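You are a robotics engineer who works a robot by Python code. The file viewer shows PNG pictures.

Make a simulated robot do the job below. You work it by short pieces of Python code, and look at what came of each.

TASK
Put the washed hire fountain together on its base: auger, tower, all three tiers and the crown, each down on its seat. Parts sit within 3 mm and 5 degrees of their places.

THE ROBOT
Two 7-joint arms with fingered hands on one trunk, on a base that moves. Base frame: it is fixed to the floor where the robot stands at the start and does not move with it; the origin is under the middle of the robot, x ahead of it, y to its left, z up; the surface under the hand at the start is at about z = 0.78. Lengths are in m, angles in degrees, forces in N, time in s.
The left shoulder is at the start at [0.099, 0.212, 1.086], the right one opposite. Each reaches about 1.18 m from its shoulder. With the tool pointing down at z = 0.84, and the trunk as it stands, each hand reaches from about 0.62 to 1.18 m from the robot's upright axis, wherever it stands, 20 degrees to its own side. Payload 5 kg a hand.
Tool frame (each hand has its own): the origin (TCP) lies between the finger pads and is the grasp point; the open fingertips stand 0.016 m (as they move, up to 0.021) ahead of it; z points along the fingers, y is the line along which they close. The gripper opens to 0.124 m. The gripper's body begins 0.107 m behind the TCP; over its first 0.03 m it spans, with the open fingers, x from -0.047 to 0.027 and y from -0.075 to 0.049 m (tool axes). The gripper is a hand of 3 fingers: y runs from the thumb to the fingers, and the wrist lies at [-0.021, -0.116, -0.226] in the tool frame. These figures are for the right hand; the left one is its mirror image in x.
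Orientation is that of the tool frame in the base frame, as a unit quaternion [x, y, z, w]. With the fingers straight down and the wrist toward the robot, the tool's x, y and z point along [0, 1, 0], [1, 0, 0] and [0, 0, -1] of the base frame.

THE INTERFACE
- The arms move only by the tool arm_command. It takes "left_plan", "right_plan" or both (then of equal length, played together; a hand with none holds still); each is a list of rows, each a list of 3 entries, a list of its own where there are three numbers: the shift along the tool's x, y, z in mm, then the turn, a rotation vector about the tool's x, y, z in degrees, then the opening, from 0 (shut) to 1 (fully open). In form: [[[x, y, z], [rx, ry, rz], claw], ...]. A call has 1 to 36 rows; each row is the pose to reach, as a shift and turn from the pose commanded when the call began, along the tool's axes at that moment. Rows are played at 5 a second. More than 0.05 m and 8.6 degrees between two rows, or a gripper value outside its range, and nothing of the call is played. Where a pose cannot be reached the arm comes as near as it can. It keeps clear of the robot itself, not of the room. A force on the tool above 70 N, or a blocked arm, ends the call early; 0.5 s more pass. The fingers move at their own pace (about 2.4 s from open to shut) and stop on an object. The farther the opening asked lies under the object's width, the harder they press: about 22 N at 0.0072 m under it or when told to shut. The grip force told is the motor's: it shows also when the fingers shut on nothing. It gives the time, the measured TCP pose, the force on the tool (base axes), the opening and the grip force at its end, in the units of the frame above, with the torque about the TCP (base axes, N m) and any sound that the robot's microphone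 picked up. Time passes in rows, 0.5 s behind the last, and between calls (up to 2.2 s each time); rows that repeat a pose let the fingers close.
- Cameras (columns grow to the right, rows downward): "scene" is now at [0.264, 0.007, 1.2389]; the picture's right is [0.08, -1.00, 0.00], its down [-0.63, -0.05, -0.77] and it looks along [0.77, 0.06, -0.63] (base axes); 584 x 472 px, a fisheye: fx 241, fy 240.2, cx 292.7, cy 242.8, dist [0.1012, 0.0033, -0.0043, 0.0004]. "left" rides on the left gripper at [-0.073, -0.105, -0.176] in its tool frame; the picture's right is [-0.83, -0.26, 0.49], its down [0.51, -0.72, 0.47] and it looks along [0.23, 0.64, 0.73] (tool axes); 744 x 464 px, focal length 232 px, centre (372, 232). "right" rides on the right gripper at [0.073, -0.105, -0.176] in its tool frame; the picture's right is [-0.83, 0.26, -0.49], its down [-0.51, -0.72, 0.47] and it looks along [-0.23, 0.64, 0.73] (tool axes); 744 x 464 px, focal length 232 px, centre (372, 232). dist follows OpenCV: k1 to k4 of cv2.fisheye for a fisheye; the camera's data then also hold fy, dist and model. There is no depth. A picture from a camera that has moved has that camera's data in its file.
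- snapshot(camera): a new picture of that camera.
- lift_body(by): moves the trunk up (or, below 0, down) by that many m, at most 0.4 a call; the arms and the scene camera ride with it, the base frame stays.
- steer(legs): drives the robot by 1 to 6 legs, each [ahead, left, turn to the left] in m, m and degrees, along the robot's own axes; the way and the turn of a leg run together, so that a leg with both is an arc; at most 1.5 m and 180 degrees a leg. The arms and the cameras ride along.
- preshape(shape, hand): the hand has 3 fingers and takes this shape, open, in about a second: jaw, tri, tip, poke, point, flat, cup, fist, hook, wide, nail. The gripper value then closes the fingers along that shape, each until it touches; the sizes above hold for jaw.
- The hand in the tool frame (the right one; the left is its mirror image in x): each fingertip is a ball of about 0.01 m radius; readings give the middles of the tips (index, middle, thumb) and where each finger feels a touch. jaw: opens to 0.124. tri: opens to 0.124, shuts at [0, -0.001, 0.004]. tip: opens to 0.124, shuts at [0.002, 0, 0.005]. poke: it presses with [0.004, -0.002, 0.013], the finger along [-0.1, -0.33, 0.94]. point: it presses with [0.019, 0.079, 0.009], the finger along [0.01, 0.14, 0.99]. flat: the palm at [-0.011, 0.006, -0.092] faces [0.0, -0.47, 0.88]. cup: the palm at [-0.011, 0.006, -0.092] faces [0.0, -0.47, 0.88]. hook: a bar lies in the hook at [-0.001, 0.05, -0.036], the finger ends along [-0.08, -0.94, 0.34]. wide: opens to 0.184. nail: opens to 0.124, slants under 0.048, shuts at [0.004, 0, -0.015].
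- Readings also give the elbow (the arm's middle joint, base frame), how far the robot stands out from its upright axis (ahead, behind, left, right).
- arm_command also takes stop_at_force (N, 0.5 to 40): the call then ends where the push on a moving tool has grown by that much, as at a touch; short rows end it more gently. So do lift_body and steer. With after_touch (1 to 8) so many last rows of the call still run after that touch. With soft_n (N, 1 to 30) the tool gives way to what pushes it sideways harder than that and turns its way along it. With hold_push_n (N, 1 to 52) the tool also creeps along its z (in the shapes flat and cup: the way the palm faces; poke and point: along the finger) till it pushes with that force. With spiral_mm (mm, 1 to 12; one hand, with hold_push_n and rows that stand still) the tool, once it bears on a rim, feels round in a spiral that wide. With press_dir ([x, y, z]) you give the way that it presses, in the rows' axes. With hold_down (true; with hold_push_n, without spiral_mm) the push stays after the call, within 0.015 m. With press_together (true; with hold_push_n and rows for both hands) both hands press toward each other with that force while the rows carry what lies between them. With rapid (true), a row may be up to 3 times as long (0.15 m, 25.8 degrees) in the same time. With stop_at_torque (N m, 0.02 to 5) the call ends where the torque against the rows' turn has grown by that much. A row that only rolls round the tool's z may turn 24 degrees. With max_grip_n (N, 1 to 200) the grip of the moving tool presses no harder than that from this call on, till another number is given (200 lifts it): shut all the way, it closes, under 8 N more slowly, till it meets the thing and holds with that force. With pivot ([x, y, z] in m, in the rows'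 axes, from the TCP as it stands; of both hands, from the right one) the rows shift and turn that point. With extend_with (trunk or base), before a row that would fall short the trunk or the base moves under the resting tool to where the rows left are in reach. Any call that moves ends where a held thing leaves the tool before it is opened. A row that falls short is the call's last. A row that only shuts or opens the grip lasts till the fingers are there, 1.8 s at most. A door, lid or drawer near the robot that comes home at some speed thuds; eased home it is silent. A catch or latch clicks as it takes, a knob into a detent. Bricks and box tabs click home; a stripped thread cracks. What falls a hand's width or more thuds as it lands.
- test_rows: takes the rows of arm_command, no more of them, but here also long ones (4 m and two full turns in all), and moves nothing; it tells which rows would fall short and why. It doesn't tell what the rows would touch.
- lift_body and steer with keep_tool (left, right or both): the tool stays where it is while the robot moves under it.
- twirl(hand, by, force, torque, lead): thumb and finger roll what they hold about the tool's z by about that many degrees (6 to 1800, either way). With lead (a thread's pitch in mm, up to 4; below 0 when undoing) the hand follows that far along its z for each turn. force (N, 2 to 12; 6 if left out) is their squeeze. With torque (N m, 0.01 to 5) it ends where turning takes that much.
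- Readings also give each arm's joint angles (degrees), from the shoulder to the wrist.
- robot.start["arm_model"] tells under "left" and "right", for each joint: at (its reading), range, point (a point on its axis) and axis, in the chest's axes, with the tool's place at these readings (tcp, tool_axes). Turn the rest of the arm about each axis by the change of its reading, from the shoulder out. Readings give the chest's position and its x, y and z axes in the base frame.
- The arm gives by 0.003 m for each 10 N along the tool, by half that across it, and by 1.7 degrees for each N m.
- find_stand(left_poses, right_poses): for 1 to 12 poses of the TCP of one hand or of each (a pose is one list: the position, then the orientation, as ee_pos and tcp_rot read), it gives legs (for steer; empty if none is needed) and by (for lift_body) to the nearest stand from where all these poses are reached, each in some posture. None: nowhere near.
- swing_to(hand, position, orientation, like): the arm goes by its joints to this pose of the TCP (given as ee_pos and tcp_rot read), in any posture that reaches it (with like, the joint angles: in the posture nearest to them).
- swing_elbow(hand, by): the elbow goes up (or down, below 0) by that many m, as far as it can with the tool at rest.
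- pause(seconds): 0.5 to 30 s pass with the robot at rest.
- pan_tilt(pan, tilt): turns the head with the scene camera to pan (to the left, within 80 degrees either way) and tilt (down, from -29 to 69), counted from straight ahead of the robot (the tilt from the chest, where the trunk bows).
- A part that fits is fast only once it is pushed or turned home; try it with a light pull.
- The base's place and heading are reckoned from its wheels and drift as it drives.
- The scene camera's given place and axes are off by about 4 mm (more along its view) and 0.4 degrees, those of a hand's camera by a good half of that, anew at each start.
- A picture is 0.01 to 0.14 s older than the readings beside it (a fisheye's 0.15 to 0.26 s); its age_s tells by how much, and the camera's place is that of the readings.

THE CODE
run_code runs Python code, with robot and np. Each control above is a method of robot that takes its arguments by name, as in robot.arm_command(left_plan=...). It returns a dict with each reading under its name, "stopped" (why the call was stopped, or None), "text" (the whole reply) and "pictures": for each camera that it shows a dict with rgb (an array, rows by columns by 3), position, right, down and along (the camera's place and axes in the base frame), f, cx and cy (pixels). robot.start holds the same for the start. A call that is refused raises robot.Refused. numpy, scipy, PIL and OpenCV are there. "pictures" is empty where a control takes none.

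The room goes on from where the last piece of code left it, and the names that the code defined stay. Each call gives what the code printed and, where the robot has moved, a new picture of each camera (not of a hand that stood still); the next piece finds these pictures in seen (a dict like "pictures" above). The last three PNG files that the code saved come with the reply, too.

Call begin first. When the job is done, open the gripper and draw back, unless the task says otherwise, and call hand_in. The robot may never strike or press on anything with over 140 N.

Request:
begin()

```text
The code runs in /workdir/runs/start0.
clock: 0.0
left_ee_pos: [0.7045, 0.4684, 1.1391]
left_tcp_rot: [0.707, 0.708, 0.001, 0.0]
left_force: [0.3, -0.6, -0.1]
left_ft_torque: [0.01, 0.03, -0.03]
left_grip_width: 0.1235
left_grasp_force: 0.1
left_shape: jaw
left_fingertips: [[-0.0084, 0.0709, 0.0037], [0.0162, 0.0704, 0.0052], [0.0001, -0.0721, 0.0018]]
left_joint angles: [99.9, 53.3, -10.6, 103.3, 60.4, -115.1, 18.8]
left_elbow: [0.3745, 0.5908, 0.9892]
right_ee_pos: [0.6572, -0.1333, 1.1549]
right_tcp_rot: [0.707, 0.707, 0.0, 0.0]
right_force: [0.8, 0.6, -0.6]
right_ft_torque: [0.01, -0.03, -0.01]
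right_grip_width: 0.1236
right_grasp_force: 0.0
right_shape: jaw
right_fingertips: [[0.0092, 0.0708, 0.0034], [-0.0159, 0.0716, 0.0047], [0.0003, -0.072, 0.0025]]
right_joint angles: [126.8, 40.6, -48.9, 118.3, -108.3, 115.0, -116.3]
right_elbow: [0.4792, -0.5037, 1.1144]
trunk travel left (down, up): [-0.275, 0.288]
robot x, y, heading: [-0.0011, -0.0015, 0.3]
stands out: [0.8, 0.297, 0.683, 0.596]
chest position: [0.0838, -0.0008, 1.0985]
chest axes: [[0.8074, 0.0, -0.59], [0.0, 1.0, 0.0], [0.59, 0.0, 0.8074]]
head pan, tilt: [4.7, 39.2]
at 0 s; pictures: scene, right, left
```

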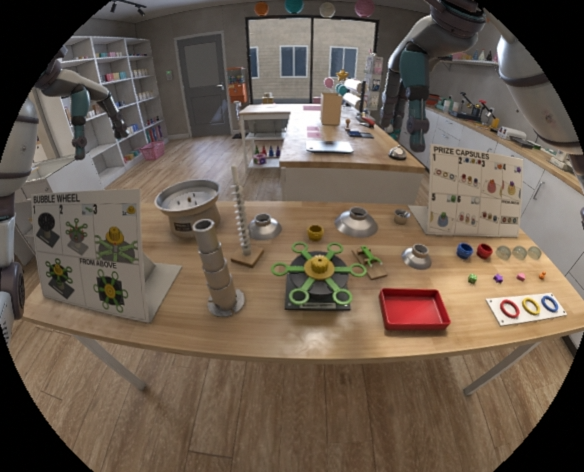

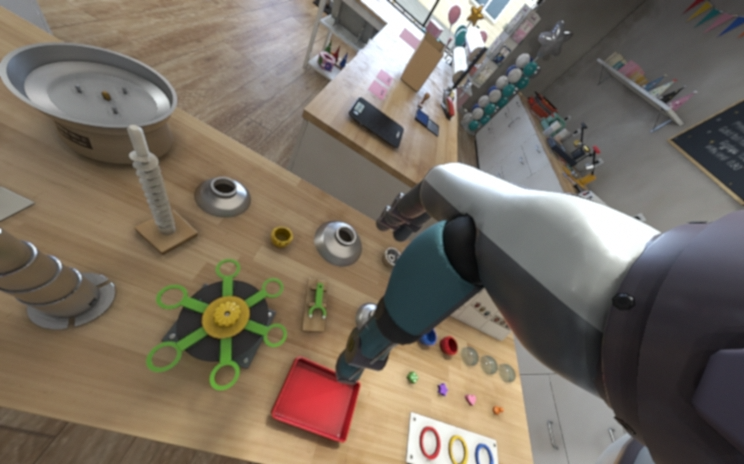

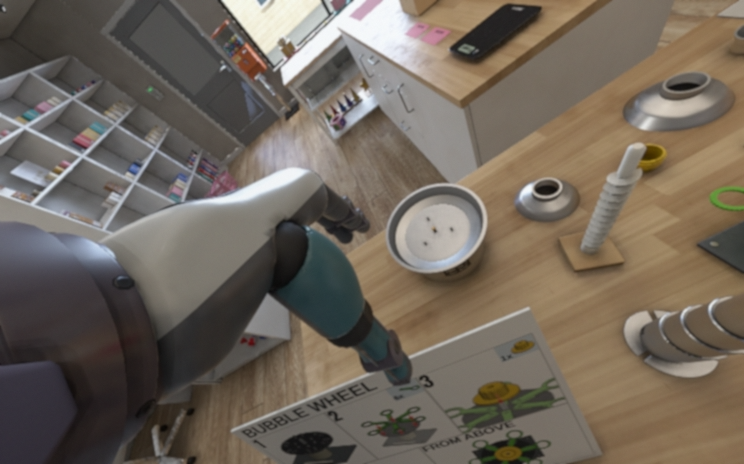

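```python
from PIL import Image
import cv2
print(robot.start.keys())
P=robot.start['pictures']
for k,v in P.items():
    print(k,{a:b for a,b in v.items() if a!='rgb'})
def save(img,name,box=None,s=3):
    im=Image.fromarray(img)
    if box: im=im.crop(box)
    im=im.resize((int(im.width*s),int(im.height*s)),Image.BICUBIC)
    im.save(name)
save(P['scene']['rgb'],'a.png',(130,140,450,340),4)
save(P['right']['rgb'],'b.png',(0,20,420,340),3)
save(P['left']['rgb'],'c.png',(370,40,744,400),3)
print(robot.start['arm_model'])
```

```text
dict_keys(['stopped', 'text', 'clock', 'left_ee_pos', 'left_tcp_rot', 'left_force', 'left_ft_torque', 'left_grip_width', 'left_grasp_force', 'left_shape', 'left_fingertips', 'left_joint angles', 'left_elbow', 'right_ee_pos', 'right_tcp_rot', 'right_force', 'right_ft_torque', 'right_grip_width', 'right_grasp_force', 'right_shape', 'right_fingertips', 'right_joint angles', 'right_elbow', 'trunk travel left (down, up)', 'robot x, y, heading', 'stands out', 'chest position', 'chest axes', 'head pan, tilt', 'pictures', 'arm_model'])
scene {'position': array([0.264 , 0.007 , 1.2389]), 'right': array([ 0.0818, -0.9967,  0.    ]), 'down': array([-0.6303, -0.0517, -0.7746]), 'along': array([ 0.772 ,  0.0633, -0.6325]), 'f': 241.0, 'cx': 292.7, 'cy': 242.8, 'fy': 240.2, 'dist': array([ 0.1012,  0.0033, -0.0043,  0.0004]), 'model': 'fisheye', 'age_s': 0.227}
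right {'position': array([ 0.5504, -0.0611,  1.3308]), 'right': array([ 0.2612, -0.8298,  0.4933]), 'down': array([-0.7214, -0.5074, -0.4715]), 'along': array([ 0.6414, -0.2327, -0.7311]), 'f': 231.7, 'cx': 372.0, 'cy': 232.0, 'age_s': 0.1}
left {'position': array([0.5998, 0.3956, 1.3142]), 'right': array([-0.2612, -0.83  , -0.4927]), 'down': array([-0.7225,  0.5066, -0.4705]), 'along': array([ 0.6401,  0.2331, -0.732 ]), 'f': 231.7, 'cx': 372.0, 'cy': 232.0, 'age_s': 0.093}
{'left': {'at': [99.91, 53.33, -10.64, 103.27, 60.38, -115.13, 18.81], 'range': [[-66.0, 170.0], [-23.0, 147.0], [-147.0, 147.0], [2.0, 144.0], [-164.0, 164.0], [-115.0, 115.0], [-172.0, 172.0]], 'point': [[0.02, 0.1279, 0.0], [0.02, 0.2117, 0.0], [0.1044, 0.3268, 0.0148], [0.3006, 0.5915, 0.0849], [0.2987, 0.5774, 0.23], [0.2513, 0.4899, 0.5133], [0.3039, 0.4899, 0.4973]], 'axis': [[0.0, -1.0, 0.0], [-0.1722, 0.0, 0.9851], [-0.5883, -0.8021, -0.1028], [0.8083, -0.587, -0.0461], [0.1578, 0.2914, -0.9435], [-0.0936, -0.9468, -0.3081], [-0.957, 0.0002, 0.2901]], 'slides': [False, False, False, False, False, False, False], 'tcp': [0.4778, 0.4685, 0.3995], 'tool_axes': [[0.0, 1.0, -0.0005], [0.8076, 0.0003, 0.5897], [0.5897, -0.0005, -0.8076]]}, 'right': {'at': [126.75, 40.63, -48.92, 118.3, -108.31, 114.97, -116.33], 'range': [[-66.0, 170.0], [-23.0, 147.0], [-147.0, 147.0], [2.0, 144.0], [-164.0, 164.0], [-115.0, 115.0], [-172.0, 172.0]], 'point': [[0.02, -0.128, 0.0], [0.02, -0.2117, 0.0], [0.1073, -0.3052, 0.0652], [0.3109, -0.5027, 0.2467], [0.2894, -0.3988, 0.3466], [0.2029, -0.1548, 0.4988], [0.2555, -0.1548, 0.483]], 'axis': [[0.0, -1.0, 0.0], [0.5984, 0.0, -0.8012], [0.608, -0.6512, 0.4541], [-0.7939, -0.4986, 0.348], [-0.2881, 0.8124, 0.5069], [-0.2588, 0.4435, -0.8581], [0.9574, 0.0001, -0.2888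]], 'slides': [False, False, False, False, False, False, False], 'tcp': [0.4295, -0.1335, 0.3853], 'tool_axes': [[-0.0001, 1.0, -0.0001], [0.8068, 0.0001, 0.5908], [0.5908, 0.0, -0.8068]]}}
at 0 s; pictures: a.png, b.png, c.png
```

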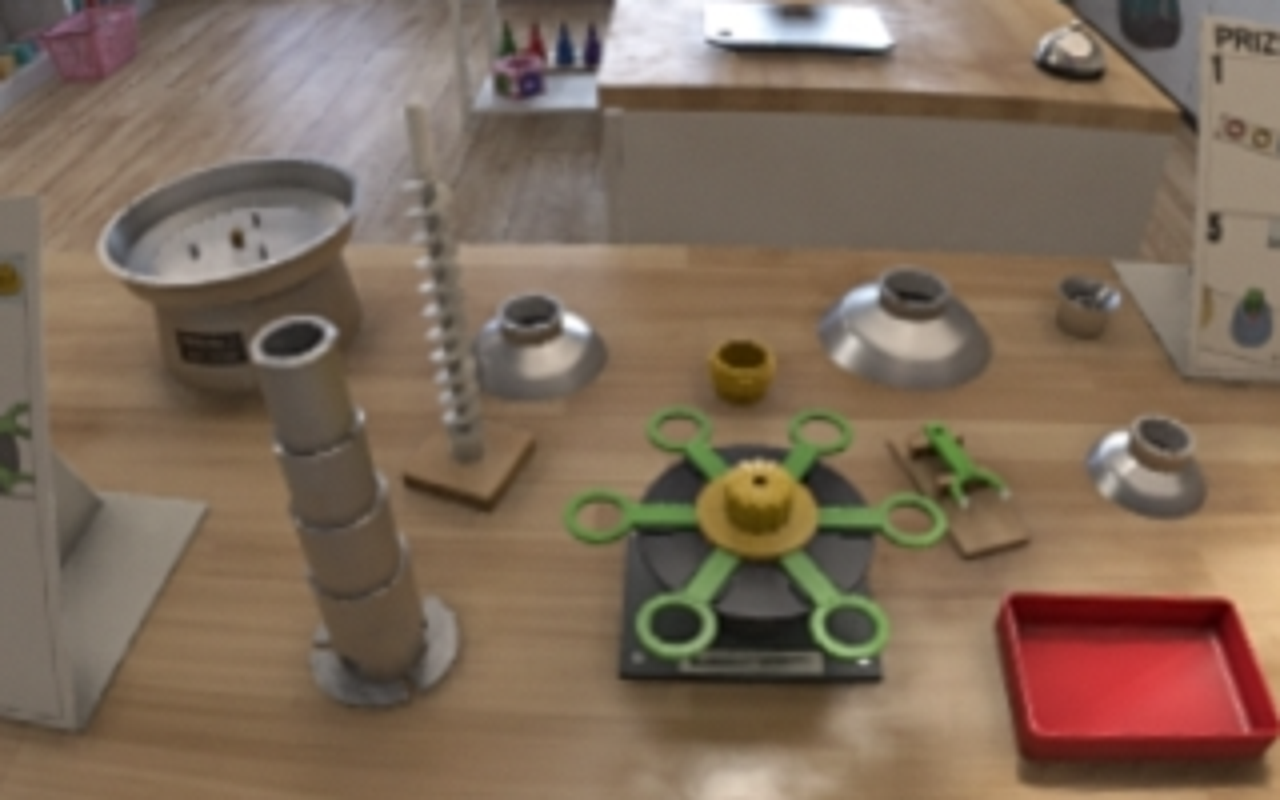

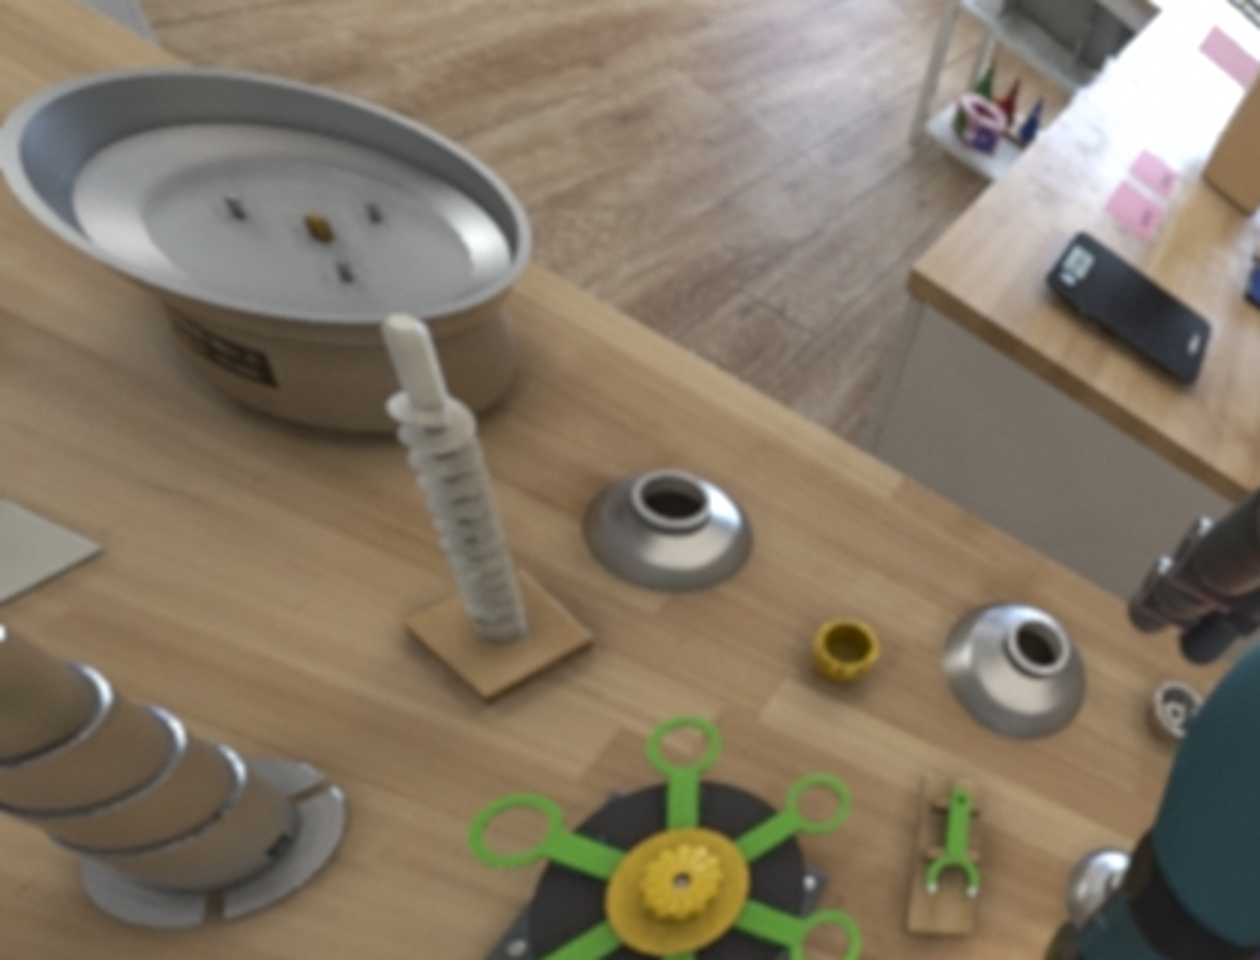

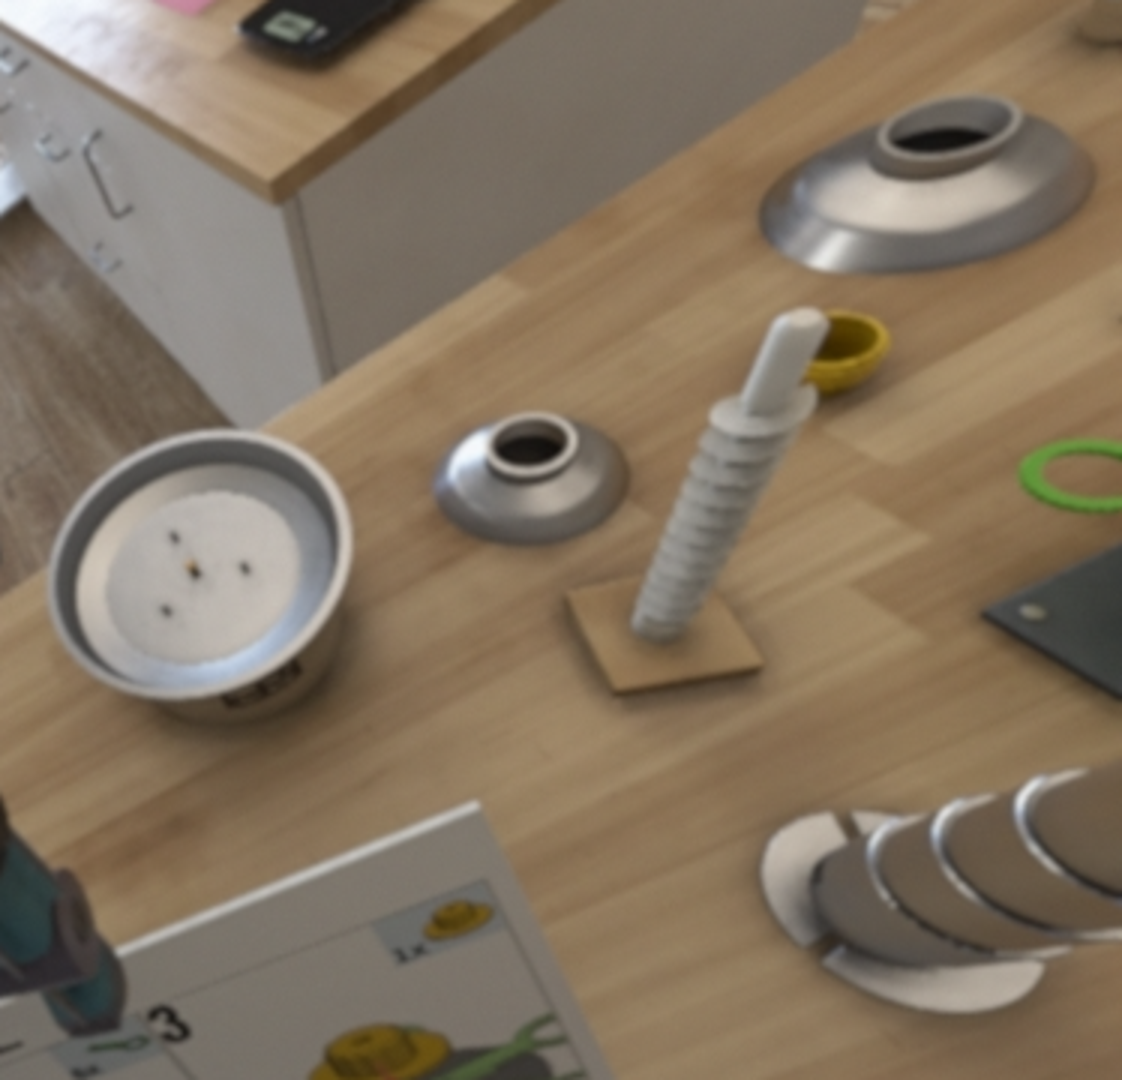

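```python
from scipy.spatial.transform import Rotation as Rot
from scipy.optimize import least_squares
np.set_printoptions(precision=4,suppress=True,linewidth=150)
def Rc(c): 
    M=np.array([c['right'],c['down'],c['along']],float)
    U,_,V=np.linalg.svd(M); return U@V
def ray(c,u,v):
    if c.get('model')=='fisheye':
        x=(u-c['cx'])/c['f']; y=(v-c['cy'])/c['fy']; td=np.hypot(x,y); t=td; k=c['dist']
        for _ in range(20):
            t=t-(t*(1+k[0]*t**2+k[1]*t**4+k[2]*t**6+k[3]*t**8)-td)/(1+3*k[0]*t**2+5*k[1]*t**4+7*k[2]*t**6+9*k[3]*t**8)
        d=np.array([np.sin(t)*x/max(td,1e-9),np.sin(t)*y/max(td,1e-9),np.cos(t)])
    else:
        d=np.array([(u-c['cx'])/c['f'],(v-c['cy'])/c['f'],1.]); d/=np.linalg.norm(d)
    return Rc(c).T@d
def proj(c,X):
    X=np.atleast_2d(X); q=(X-c['position'])@Rc(c).T
    if c.get('model')=='fisheye':
        r=np.hypot(q[:,0],q[:,1]); t=np.arctan2(r,q[:,2]); k=c['dist']
        td=t*(1+k[0]*t**2+k[1]*t**4+k[2]*t**6+k[3]*t**8)
        return np.c_[c['cx']+c['f']*td*q[:,0]/np.maximum(r,1e-9),c['cy']+c['fy']*td*q[:,1]/np.maximum(r,1e-9)]
    return np.c_[c['cx']+c['f']*q[:,0]/q[:,2],c['cy']+c['f']*q[:,1]/q[:,2]]
def onz(c,u,v,z):
    d=ray(c,u,v); return c['position']+d*(z-c['position'][2])/d[2]
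def tri(obs):
    A=np.zeros((3,3));b=np.zeros(3)
    for c,u,v in obs:
        d=ray(c,u,v);M=np.eye(3)-np.outer(d,d);A+=M;b+=M@c['position']
    X=np.linalg.solve(A,b)
    return X,[np.round(proj(c,X)[0]-[u,v],1) for c,u,v in obs]
S,R_,L_=P['scene'],P['right'],P['left']
def s(u,v): return (S,130+u/4-.5,140+v/4-.5)
def r(u,v): return (R_,u/3-.5,20+v/3-.5)
def l(u,v): return (L_,370+u/3-.5,40+v/3-.5)
print('peg',tri([s(237,238),r(318,227),l(193,570)]))
print('pinA',tri([s(194,251),r(234,209),l(167,610)]))
print('pinB',tri([s(256,220),r(374,213),l(175,538)]))
print('pinC',tri([s(263,252),r(345,273),l(245,568)]))
print('augertop',tri([s(416,107),r(402,325),l(805,320)]))
print('stand corner',tri([s(490,502),r(487,695),l(762,664)]))
print('tier mid top',tri([s(531,311),r(671,497),l(533,445)]))
print('tier big top',tri([s(915,287),r(1037,645),l(950,130)]))
print('yellow',tri([s(742,355),r(846,642),l(845,338)]))
print('crown',tri([s(1088,292),r(1180,708)]))
print('tower foot',onz(*s(385,650),0.785),onz(*r(213,845),0.785),onz(*l(905,910),0.785))
print('small', onz(*s(1162,435),0.82))
for z in (1.0,1.02,1.04,1.06): print(onz(*s(295,340),z))
```

```text
peg (array([0.8943, 0.3965, 0.8783]), [array([-0.2,  1.2]), array([-0.7, -2.2]), array([ 0.7, -0.8])])
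pinA (array([0.8755, 0.4269, 0.8768]), [array([-0.1,  1.2]), array([-0.8, -2.7]), array([ 0.9, -0.5])])
pinB (array([0.9302, 0.3958, 0.8755]), [array([-0.1,  1.2]), array([-0.8, -2. ]), array([ 0.6, -0.9])])
pinC (array([0.8758, 0.3651, 0.8759]), [array([-0.1,  1.4]), array([-0.9, -2.4]), array([ 0.8, -0.9])])
augertop (array([0.7458, 0.1764, 1.0465]), [array([-0.4,  1.6]), array([-0.2, -2. ]), array([ 2.2, -2.2])])
stand corner (array([0.7062, 0.1532, 0.7888]), [array([-0.5,  1.2]), array([ 0.2, -1.3]), array([ 1.3, -1. ])])
tier mid top (array([0.8823, 0.1549, 0.8241]), [array([-0.5,  1.3]), array([-0., -1.]), array([ 0.9, -1.6])])
tier big top (array([ 0.9348, -0.1498,  0.8293]), [array([-0.6,  1.7]), array([ 0., -1.]), array([ 2.3, -2.9])])
yellow (array([ 0.8479, -0.0109,  0.8167]), [array([-0.3,  1.1]), array([-0.3, -0.6]), array([ 1. , -1.9])])
crown (array([ 0.9529, -0.3046,  0.8313]), [array([0.1, 0. ]), array([-0.1, -0.1])])
tower foot [0.5857 0.1909 0.785 ] [0.5815 0.1897 0.785 ] [0.5856 0.1975 0.785 ]
small [ 0.7804 -0.3154  0.82  ]
[0.5944 0.1952 1.    ]
[0.5668 0.1794 1.02  ]
[0.5391 0.1637 1.04  ]
[0.5114 0.1479 1.06  ]
at 0 s; pictures: none, as the robot has not moved
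```

```python
print('card TR',tri([(S,139.5,189.5),(L_,529,308)]))
print('card TL',tri([(S,32,196),(L_,232,430)]))
print('card foot',onz(S,149,321,.78),onz(S,181,266,.78),onz(S,42,298,.78))
print('table front',onz(S,290,355,.78),onz(S,100,333,.78),onz(S,500,340,.78),'back',onz(S,300,201,.78))
print('prize card',onz(S,425,234,.78),onz(S,408,206,.78),onz(S,516,236,.78))
d=ray(S,432,144); print([S['position']+d*t for t in (0.65,0.7,.75)])
for z in (0.9,0.91,0.92):
    print(z,[onz(L_,u,v,z)[:2] for u,v in [(387,232),(487,220),(441,183),(430,273)]])
print(robot.start['text'])
import inspect
print([m for m in dir(robot) if not m.startswith('_')])
save(S['rgb'],'a.png',None,2.5)
```

```text
card TR (array([0.6513, 0.3583, 1.0423]), [array([-0.6,  0.4]), array([ 0.2, -1.5])])
card TL (array([0.6602, 0.7819, 1.0367]), [array([-0.3, -0. ]), array([ 0.6, -0.7])])
card foot [0.5082 0.3635 0.78  ] [0.6947 0.3589 0.78  ] [0.5021 0.7782 0.78  ]
table front [0.4726 0.0295 0.78  ] [0.4499 0.4791 0.78  ] [ 0.5024 -0.4629  0.78  ] back [1.0817 0.0458 0.78  ]
prize card [ 0.9084 -0.3921  0.78  ] [ 1.0944 -0.3872  0.78  ] [ 0.9391 -0.825   0.78  ]
[array([ 0.831 , -0.2797,  1.1017]), array([ 0.8746, -0.3017,  1.0911]), array([ 0.9182, -0.3238,  1.0806])]
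0.9 [array([0.9377, 0.4929]), array([0.8381, 0.3064]), array([0.9799, 0.3312]), array([0.797 , 0.4463])]
0.91 [array([0.9296, 0.4905]), array([0.8324, 0.3085]), array([0.9707, 0.3327]), array([0.7923, 0.4451])]
0.92 [array([0.9214, 0.4882]), array([0.8266, 0.3107]), array([0.9616, 0.3343]), array([0.7875, 0.4439])]
clock: 0.0
left_ee_pos: [0.7045, 0.4684, 1.1391]
left_tcp_rot: [0.707, 0.708, 0.001, 0.0]
left_force: [0.3, -0.6, -0.1]
left_ft_torque: [0.01, 0.03, -0.03]
left_grip_width: 0.1235
left_grasp_force: 0.1
left_shape: jaw
left_fingertips: [[-0.0084, 0.0709, 0.0037], [0.0162, 0.0704, 0.0052], [0.0001, -0.0721, 0.0018]]
left_joint angles: [99.9, 53.3, -10.6, 103.3, 60.4, -115.1, 18.8]
left_elbow: [0.3745, 0.5908, 0.9892]
right_ee_pos: [0.6572, -0.1333, 1.1549]
right_tcp_rot: [0.707, 0.707, 0.0, 0.0]
right_force: [0.8, 0.6, -0.6]
right_ft_torque: [0.01, -0.03, -0.01]
right_grip_width: 0.1236
right_grasp_force: 0.0
right_shape: jaw
right_fingertips: [[0.0092, 0.0708, 0.0034], [-0.0159, 0.0716, 0.0047], [0.0003, -0.072, 0.0025]]
right_joint angles: [126.8, 40.6, -48.9, 118.3, -108.3, 115.0, -116.3]
right_elbow: [0.4792, -0.5037, 1.1144]
trunk travel left (down, up): [-0.275, 0.288]
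robot x, y, heading: [-0.0011, -0.0015, 0.3]
stands out: [0.8, 0.297, 0.683, 0.596]
chest position: [0.0838, -0.0008, 1.0985]
chest axes: [[0.8074, 0.0, -0.59], [0.0, 1.0, 0.0], [0.59, 0.0, 0.8074]]
head pan, tilt: [4.7, 39.2]
['Refused', 'start']
at 0 s; pictures: a.png
```

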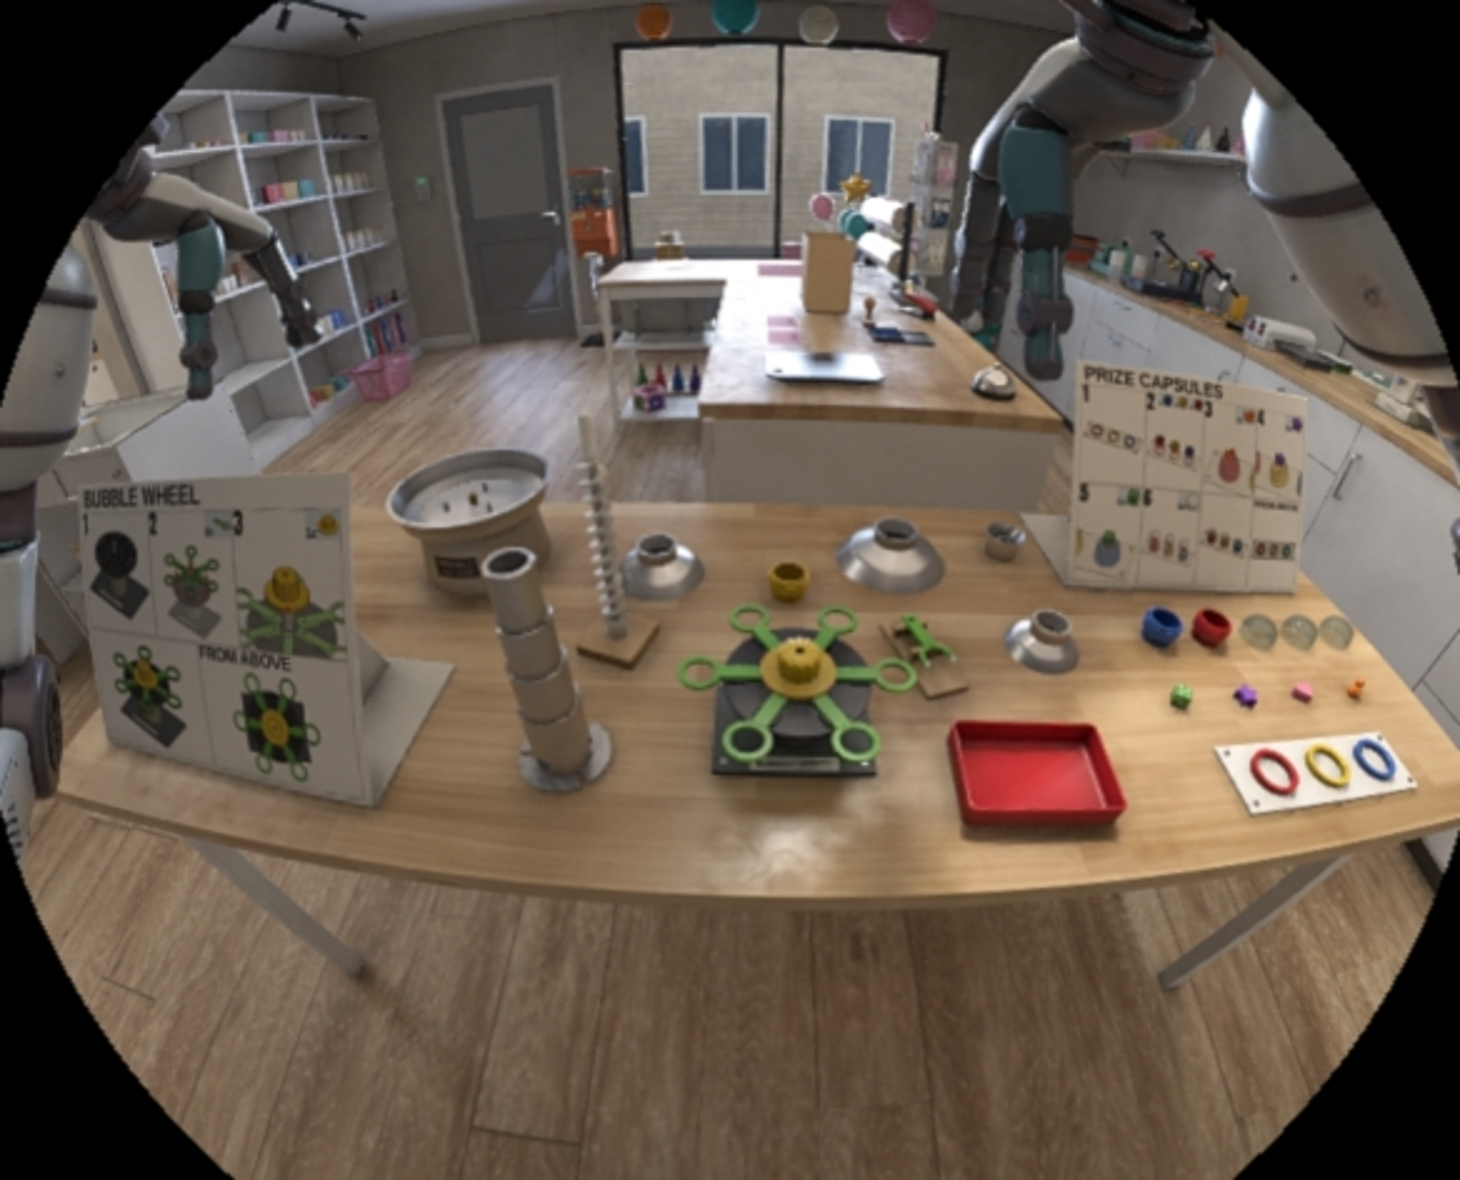

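```python
from scipy.spatial.transform import Slerp
ST={k:v for k,v in robot.start.items() if k not in('pictures','text','arm_model')}
CMD={h:[np.array(ST[h+'_ee_pos']),Rot.from_quat(ST[h+'_tcp_rot']),1.0] for h in('left','right')}
def upd(o):
    for k,v in o.items():
        if k not in('pictures','text'): ST[k]=v
    return o
def pose(h): return np.array(ST[h+'_ee_pos']),Rot.from_quat(ST[h+'_tcp_rot'])
def sync(h):
    p,R=pose(h); CMD[h][0]=p; CMD[h][1]=R
def brief(o,h):
    print(h,'t',o.get('clock'),'stop',o['stopped'],'p',ST[h+'_ee_pos'],'q',ST[h+'_tcp_rot'],'F',ST[h+'_force'],'T',ST[h+'_ft_torque'],'w',ST[h+'_grip_width'],'gf',ST[h+'_grasp_force'],'elb',ST[h+'_elbow'],'J',ST[h+'_joint angles'])
def mkrows(h,wps,step=0.03,astep=6.0,g=None):
    p0,R0,g0=CMD[h]; g=g0 if g is None else g
    rows=[];p,R=p0,R0
    for w in wps:
        p1=np.array(w[0],float); R1=w[1] if w[1] is not None else R
        if len(w)>2: g=w[2]
        n=max(1,int(np.ceil(max(np.linalg.norm(p1-p)/step,np.degrees((R.inv()*R1).magnitude())/astep)-1e-9)))
        rv=(R.inv()*R1).as_rotvec()
        for i in range(1,n+1):
            pi=p+(p1-p)*i/n; Ri=R*Rot.from_rotvec(rv*i/n)
            rows.append([(R0.inv().apply(pi-p0)*1000).tolist(),np.degrees((R0.inv()*Ri).as_rotvec()).tolist(),float(g)])
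        p,R=p1,R1
    return rows,(p,R,g)
def go(h,wps,step=0.03,astep=6.0,g=None,hold=1,quiet=False,**kw):
    rows,end=mkrows(h,wps,step,astep,g)
    rows+= [rows[-1]]*hold
    assert len(rows)<=36,len(rows)
    o=upd(robot.arm_command(**{h+'_plan':rows},**kw))
    CMD[h]=list(end)
    p,R=pose(h)
    e=np.linalg.norm(p-end[0]); ea=np.degrees((R.inv()*end[1]).magnitude())
    if o['stopped'] or e>0.004 or ea>2:
        print('!! off by',round(e,4),round(ea,2)); print(o['text'][:600] if o['stopped'] else ''); sync(h)
    if not quiet: brief(o,h)
    return o
def test(h,wps,**kw):
    rows,end=mkrows(h,wps,10,170)
    o=robot.test_rows(**{h+'_plan':rows}); print(o['text']); return o
AM=robot.start['arm_model']
def fk(h,q,chest=None):
    m=AM[h]; T=np.eye(4); pts=[]
    for i in range(7):
        a=np.array(m['axis'][i]);a/=np.linalg.norm(a);p=np.array(m['point'][i])
        pts.append(T[:3,:3]@p+T[:3,3])
        Rr=Rot.from_rotvec(a*np.radians(q[i]-m['at'][i])).as_matrix()
        Ti=np.eye(4);Ti[:3,:3]=Rr;Ti[:3,3]=p-Rr@p;T=T@Ti
    p=T[:3,:3]@np.array(m['tcp'])+T[:3,3]; R=T[:3,:3]@np.array(m['tool_axes']).T
    cp,ca=chest if chest else (np.array(ST['chest position']),np.array(ST['chest axes']).T)
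    return cp+ca@p,Rot.from_matrix(ca@R),np.array(pts)@ca.T+cp
def iks(h,p,R,n=25,seed=0):
    rg=np.array(AM[h]['range']); rs=np.random.RandomState(seed); out=[]
    def f(q):
        a,b,_=fk(h,q); return np.r_[(a-p)*10,(b.inv()*R).as_rotvec()]
    for i in range(n):
        q0=np.clip(ST[h+'_joint angles'],rg[:,0]+1,rg[:,1]-1) if i==0 else rs.uniform(rg[:,0],rg[:,1])
        s_=least_squares(f,q0,bounds=(rg[:,0],rg[:,1]),x_scale=50,max_nfev=60)
        if s_.cost<1e-6: out.append(s_.x)
    return out
for h in('left','right'):
    print(fk(h,ST[h+'_joint angles']))
def toolR(z,x=None,y=None):
    z=np.array(z,float);z/=np.linalg.norm(z)
    if x is not None:
        x=np.array(x,float);x-=z*(x@z);x/=np.linalg.norm(x);y=np.cross(z,x)
    else:
        y=np.array(y,float);y-=z*(y@z);y/=np.linalg.norm(y);x=np.cross(y,z)
    return Rot.from_matrix(np.c_[x,y,z])
CAM={}
for h in('left','right'):
    p,R=pose(h); c=P[h]
    CAM[h]=(R.inv().apply(c['position']-p),R.inv()*Rot.from_matrix(Rc(c).T))
    print(CAM[h][0],CAM[h][1].as_matrix().T)
```

```text
(array([0.7053, 0.4673, 1.1393]), Rotation.from_matrix(array([[ 0.0008,  1.    ,  0.0007],
                            [ 1.    , -0.0008, -0.0009],
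                            [-0.0009,  0.0007, -1.    ]])), array([[0.0999, 0.1271, 1.0867],
       [0.0999, 0.2109, 1.0867],
       [0.1769, 0.326 , 1.0488],
       [0.3767, 0.5906, 0.9896],
       [0.4607, 0.5764, 1.1079],
       [0.5894, 0.4889, 1.3647],
       [0.6225, 0.4889, 1.3208]]))
(array([ 0.6577, -0.1341,  1.1568]), Rotation.from_matrix(array([[-0.    ,  1.    ,  0.0017],
                            [ 1.    ,  0.    ,  0.0002],
                            [ 0.0002,  0.0017, -1.    ]])), array([[ 0.0999, -0.1288,  1.0867],
       [ 0.0999, -0.2125,  1.0867],
       [ 0.2089, -0.3059,  1.0879],
       [ 0.4805, -0.5033,  1.1146],
       [ 0.5219, -0.3994,  1.208 ],
       [ 0.5416, -0.1554,  1.382 ],
       [ 0.5747, -0.1554,  1.3383]]))
[-0.0724 -0.1046 -0.1754] [[-0.8304 -0.2631  0.4912]
 [ 0.507  -0.7224  0.4702]
 [ 0.2312  0.6394  0.7333]]
[ 0.0722 -0.1068 -0.1759] [[-0.8297  0.2612 -0.4933]
 [-0.5073 -0.7214  0.4714]
 [-0.2327  0.6414  0.7311]]
at 0 s; pictures: none, as the robot has not moved
```

```python
o=upd(robot.lift_body(by=0.15)); print(o['text']); sync('left');sync('right')
VIEWS=[]
def snap(cam):
    o=robot.snapshot(camera=cam); c=o['pictures'][cam]; c['cam']=cam; VIEWS.append(c); return c
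for k in ('left','right','scene'):
    P[k]['cam']=k; VIEWS.append(P[k])
for k in ('left','right','scene'): snap(k)
```

```text
clock: 2.5
left_ee_pos: [0.7046, 0.4688, 1.2873]
left_tcp_rot: [0.707, 0.708, -0.003, -0.001]
left_force: [0.0, 0.7, -1.9]
left_ft_torque: [-0.02, 0.01, 0.03]
left_grip_width: 0.1235
left_grasp_force: 0.1
left_shape: jaw
left_fingertips: [[-0.0084, 0.0709, 0.0037], [0.0162, 0.0704, 0.0052], [0.0001, -0.0721, 0.0018]]
left_joint angles: [94.6, 51.8, -13.6, 99.2, 58.7, -114.0, 17.2]
left_elbow: [0.3658, 0.5808, 1.1422]
right_ee_pos: [0.6576, -0.1345, 1.3039]
right_tcp_rot: [0.706, 0.708, -0.002, 0.0]
right_force: [-0.3, -0.2, 0.7]
right_ft_torque: [0.01, -0.01, -0.03]
right_grip_width: 0.1238
right_grasp_force: 0.1
right_shape: jaw
right_fingertips: [[0.0092, 0.0708, 0.0034], [-0.0159, 0.0716, 0.0047], [0.0003, -0.072, 0.0025]]
right_joint angles: [123.2, 42.2, -55.7, 114.5, -106.8, 109.5, -117.7]
right_elbow: [0.4471, -0.5112, 1.2817]
trunk travel left (down, up): [-0.425, 0.138]
robot x, y, heading: [-0.0011, -0.0015, 0.3]
stands out: [0.801, 0.261, 0.674, 0.603]
chest position: [0.0568, 0.001, 1.2386]
chest axes: [[0.8837, 0.0, -0.468], [0.0, 1.0, 0.0], [0.468, 0.0, 0.8837]]
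head pan, tilt: [4.7, 39.2]
at 2 s; pictures: scene, right, left
```

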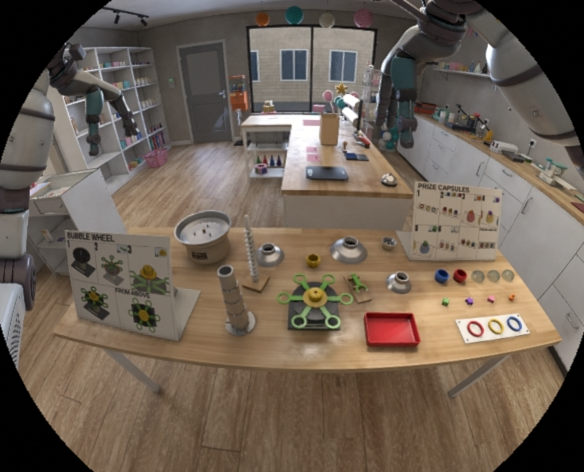

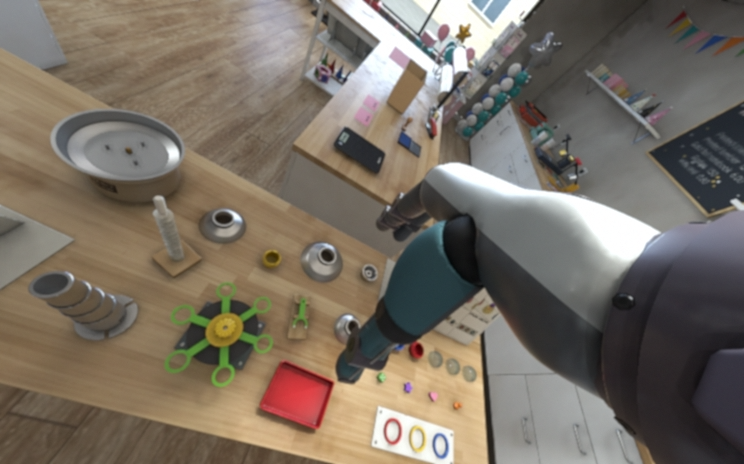

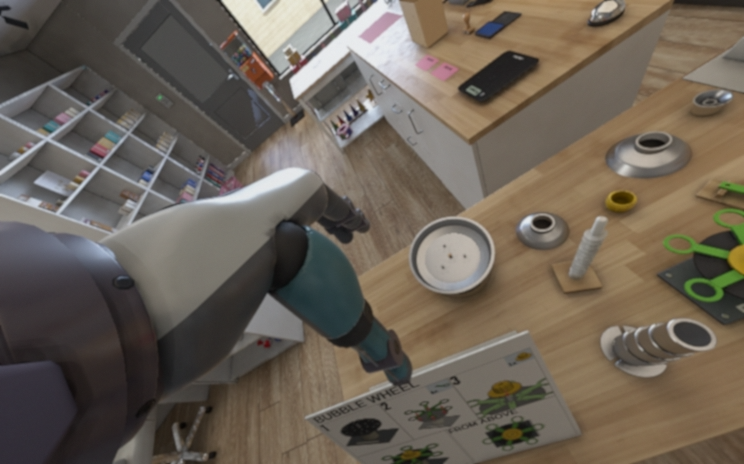

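```python
DOWN=toolR([0,0,-1],x=[0,1,0])
test('left',[([0.93,0.48,1.2],DOWN),([0.93,0.48,1.02],DOWN)])
go('left',[([0.93,0.48,1.2],DOWN),([0.93,0.48,1.12],DOWN)])
c=snap('left')
print(fk('left',ST['left_joint angles'])[2])
```

```text
every row is in reach
left fingertips at the last pose, as now bent (base frame): [[1.002, 0.471, 1.019], [1.002, 0.496, 1.018], [0.859, 0.48, 1.02]]
left t 5.5 stop None p [0.9288, 0.4797, 1.1235] q [0.707, 0.707, 0.002, -0.001] F [0.2, 0.8, -0.2] T [0.02, -0.01, -0.03] w 0.124 gf 0.1 elb [0.4274, 0.5222, 1.1306] J [98.0, 42.7, -32.2, 68.2, 50.6, -85.1, 6.3]
[[0.0742 0.1293 1.2275]
 [0.0742 0.2131 1.2275]
 [0.1732 0.3104 1.1914]
 [0.4271 0.5235 1.1312]
 [0.5605 0.5355 1.1886]
 [0.813  0.502  1.3477]
 [0.8462 0.5021 1.3038]]
at 6 s; pictures: scene, left
```

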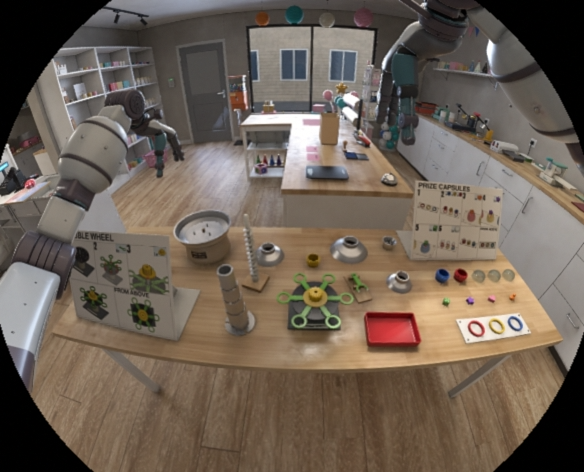

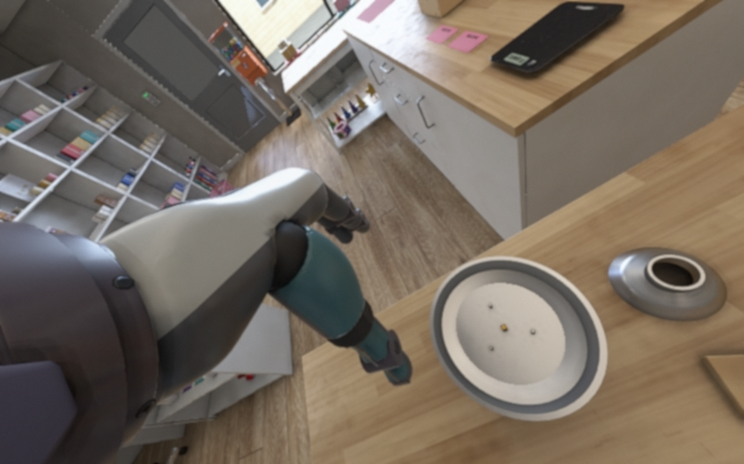

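```python
o=upd(robot.swing_elbow(hand='left',by=0.15)); brief(o,'left')
go('left',[([0.95,0.50,1.03],DOWN)])
c=snap('left')
print(fk('left',ST['left_joint angles'])[2])
```

```text
left t 7.8 stop None p [0.9292, 0.4802, 1.124] q [0.707, 0.707, 0.001, 0.0] F [0.2, -0.2, -0.2] T [-0.01, 0.05, -0.01] w 0.124 gf 0.0 elb [0.3812, 0.5757, 1.2775] J [125.7, 53.7, -88.6, 68.0, 81.6, -63.2, 16.1]
left t 9.1 stop None p [0.9492, 0.5026, 1.0324] q [0.707, 0.707, 0.001, -0.001] F [0.7, 0.3, -0.3] T [-0.02, 0.01, -0.02] w 0.124 gf 0.2 elb [0.3929, 0.5676, 1.2405] J [118.8, 52.5, -88.9, 63.1, 81.9, -55.8, 12.9]
[[0.0737 0.1288 1.2336]
 [0.0737 0.2126 1.2336]
 [0.161  0.3265 1.2355]
 [0.3933 0.5703 1.241 ]
 [0.5387 0.5796 1.246 ]
 [0.8336 0.5244 1.2573]
 [0.8667 0.5245 1.2134]]
at 9 s; pictures: scene, left
```

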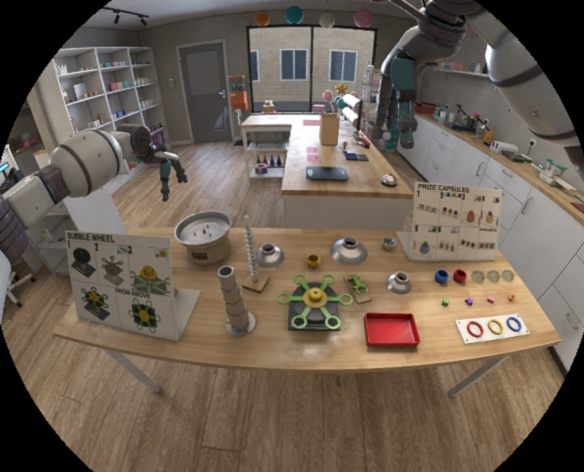

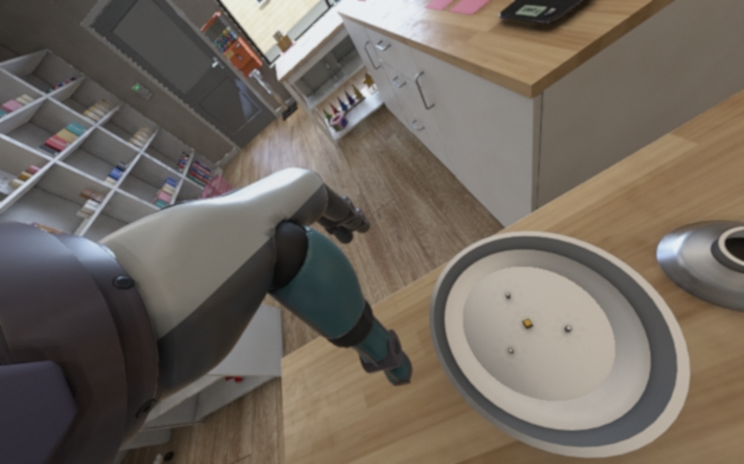

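```python
go('left',[([0.96,0.53,0.95],DOWN)])
c=snap('left')
print(fk('left',ST['left_joint angles'])[2])
def ortho(c,ctr,half,z,res=0.0002,name=None,grid=0.01):
    n=int(2*half/res); u=(np.arange(n)+.5-n/2)*res
    # picture: up = +x, left = +y
    X=ctr[0]-u[:,None]+0*u[None,:]; Y=ctr[1]-u[None,:]+0*u[:,None]
    uv=proj(c,np.c_[X.ravel(),Y.ravel(),np.full(n*n,z)]).reshape(n,n,2).astype(np.float32)
    im=cv2.remap(c['rgb'],uv[...,0],uv[...,1],cv2.INTER_CUBIC)
    if name: Image.fromarray(im).save(name)
    return im
ortho(c,[0.894,0.396],0.05,0.88,0.0001,'a.png');
```

```text
!! off by 0.0046 0.11

left t 10.3 stop None p [0.9605, 0.5309, 0.9545] q [0.707, 0.707, 0.001, 0.0] F [0.0, -0.4, 0.1] T [-0.03, -0.03, 0.05] w 0.124 gf 0.0 elb [0.4012, 0.5628, 1.2093] J [113.1, 51.0, -88.8, 56.7, 84.3, -49.5, 7.4]
[[0.073  0.1279 1.2325]
 [0.073  0.2117 1.2325]
 [0.163  0.3232 1.2254]
 [0.401  0.5609 1.2071]
 [0.5448 0.5826 1.1976]
 [0.843  0.5528 1.179 ]
 [0.8762 0.5528 1.1351]]
at 10 s; pictures: scene, left, a.png
```

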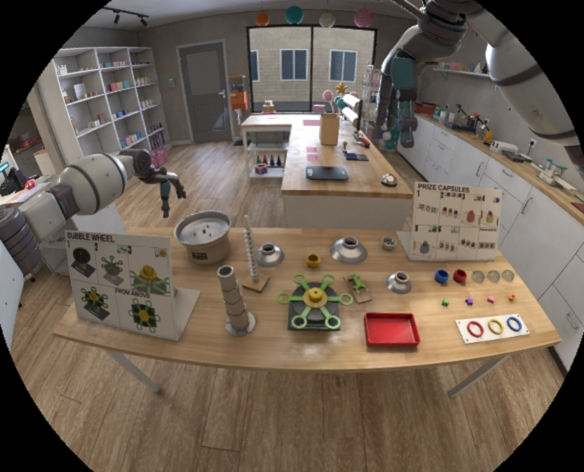

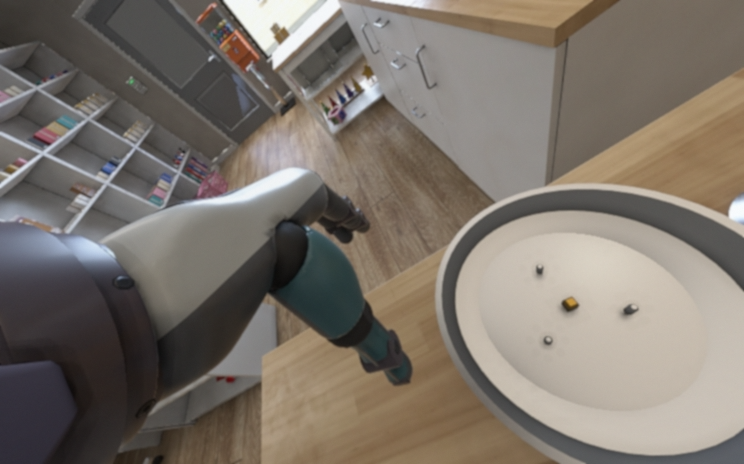

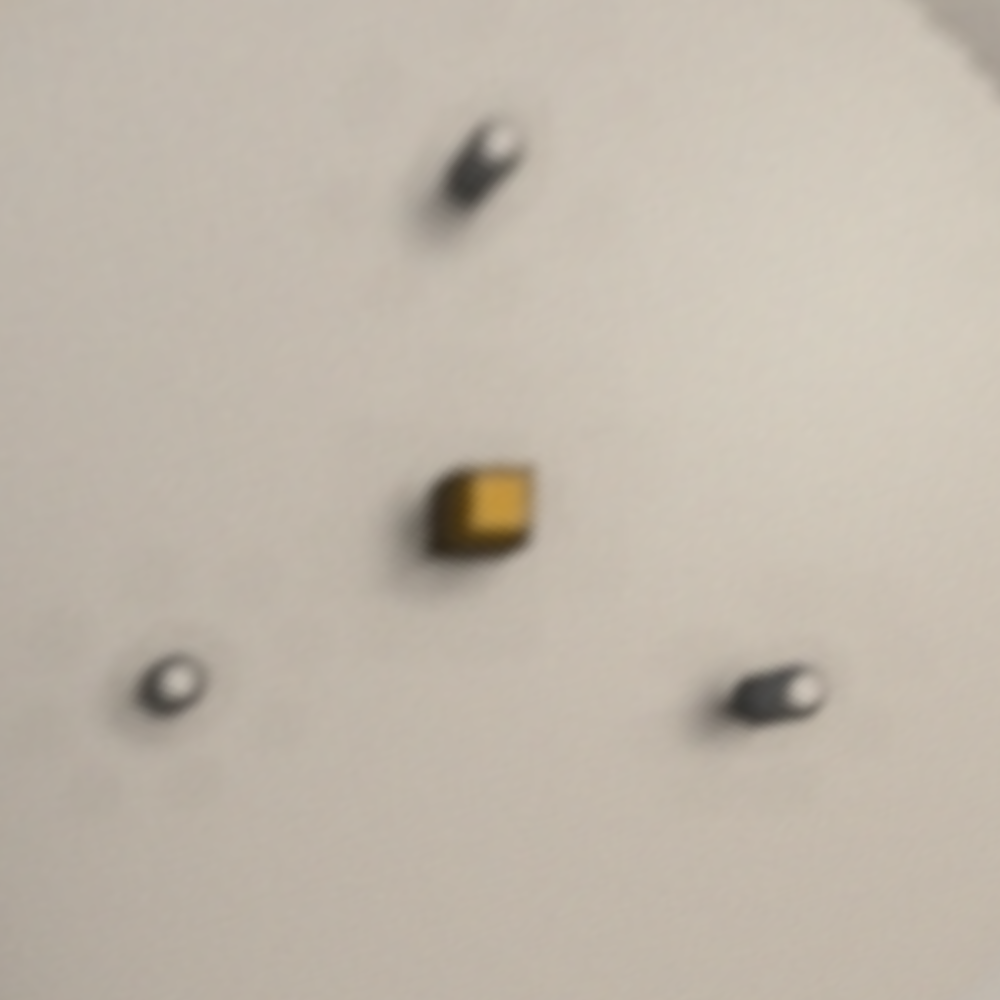

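```python
o=upd(robot.pause(seconds=1)); brief(o,'left')
VIEWS=VIEWS[:6]
def snap(cam):
    o=robot.snapshot(camera=cam); upd(o); c=o['pictures'][cam]; c['cam']=cam; c['id']=len(VIEWS)
    if cam!='scene': c['tcp']=pose(cam)
    VIEWS.append(c); return c
c=snap('left'); print(c['position'])
def yaw(a): return Rot.from_euler('z',a,degrees=True)
CMD['left'][0]=np.array([0.96,0.53,0.95]);CMD['left'][1]=DOWN
go('left',[([0.96,0.53,1.0],DOWN),([0.97,0.42,1.0],yaw(-40)*DOWN)],hold=4)
c=snap('left'); save(c['rgb'],'a.png',None,1.5)
go('left',[([0.95,0.30,1.0],yaw(-60)*DOWN)],hold=4)
c=snap('left')
print(fk('left',ST['left_joint angles'])[2])
```

```text
left t 11.3 stop None p [0.9608, 0.5311, 0.9543] q [0.707, 0.707, 0.001, 0.0] F [-0.6, 0.0, 0.2] T [0.02, -0.05, -0.02] w 0.124 gf 0.0 elb [0.4012, 0.5628, 1.2093] J [113.2, 51.0, -88.8, 56.7, 84.2, -49.5, 7.5]
[0.8549 0.4586 1.1281]
!! off by 0.0041 0.48

left t 14.0 stop None p [0.9719, 0.4192, 1.0035] q [0.907, 0.422, 0.004, 0.001] F [0.5, -0.2, -0.7] T [-0.01, -0.04, 0.01] w 0.124 gf 0.1 elb [0.4493, 0.5049, 1.2075] J [113.2, 42.1, -78.9, 46.7, 105.1, -63.6, -41.0]
left t 15.8 stop None p [0.9478, 0.2995, 1.0] q [0.966, 0.259, 0.001, -0.002] F [0.5, -0.2, 0.9] T [-0.02, 0.01, -0.01] w 0.124 gf 0.1 elb [0.4734, 0.4759, 1.1988] J [112.2, 37.9, -77.8, 51.9, 108.9, -69.3, -50.9]
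[[0.0734 0.1267 1.2318]
 [0.0734 0.2105 1.2318]
 [0.1861 0.2986 1.2208]
 [0.4713 0.4767 1.2004]
 [0.6171 0.4789 1.2049]
 [0.9086 0.4104 1.2264]
 [0.9251 0.3819 1.1824]]
at 16 s; pictures: scene, left, a.png
```

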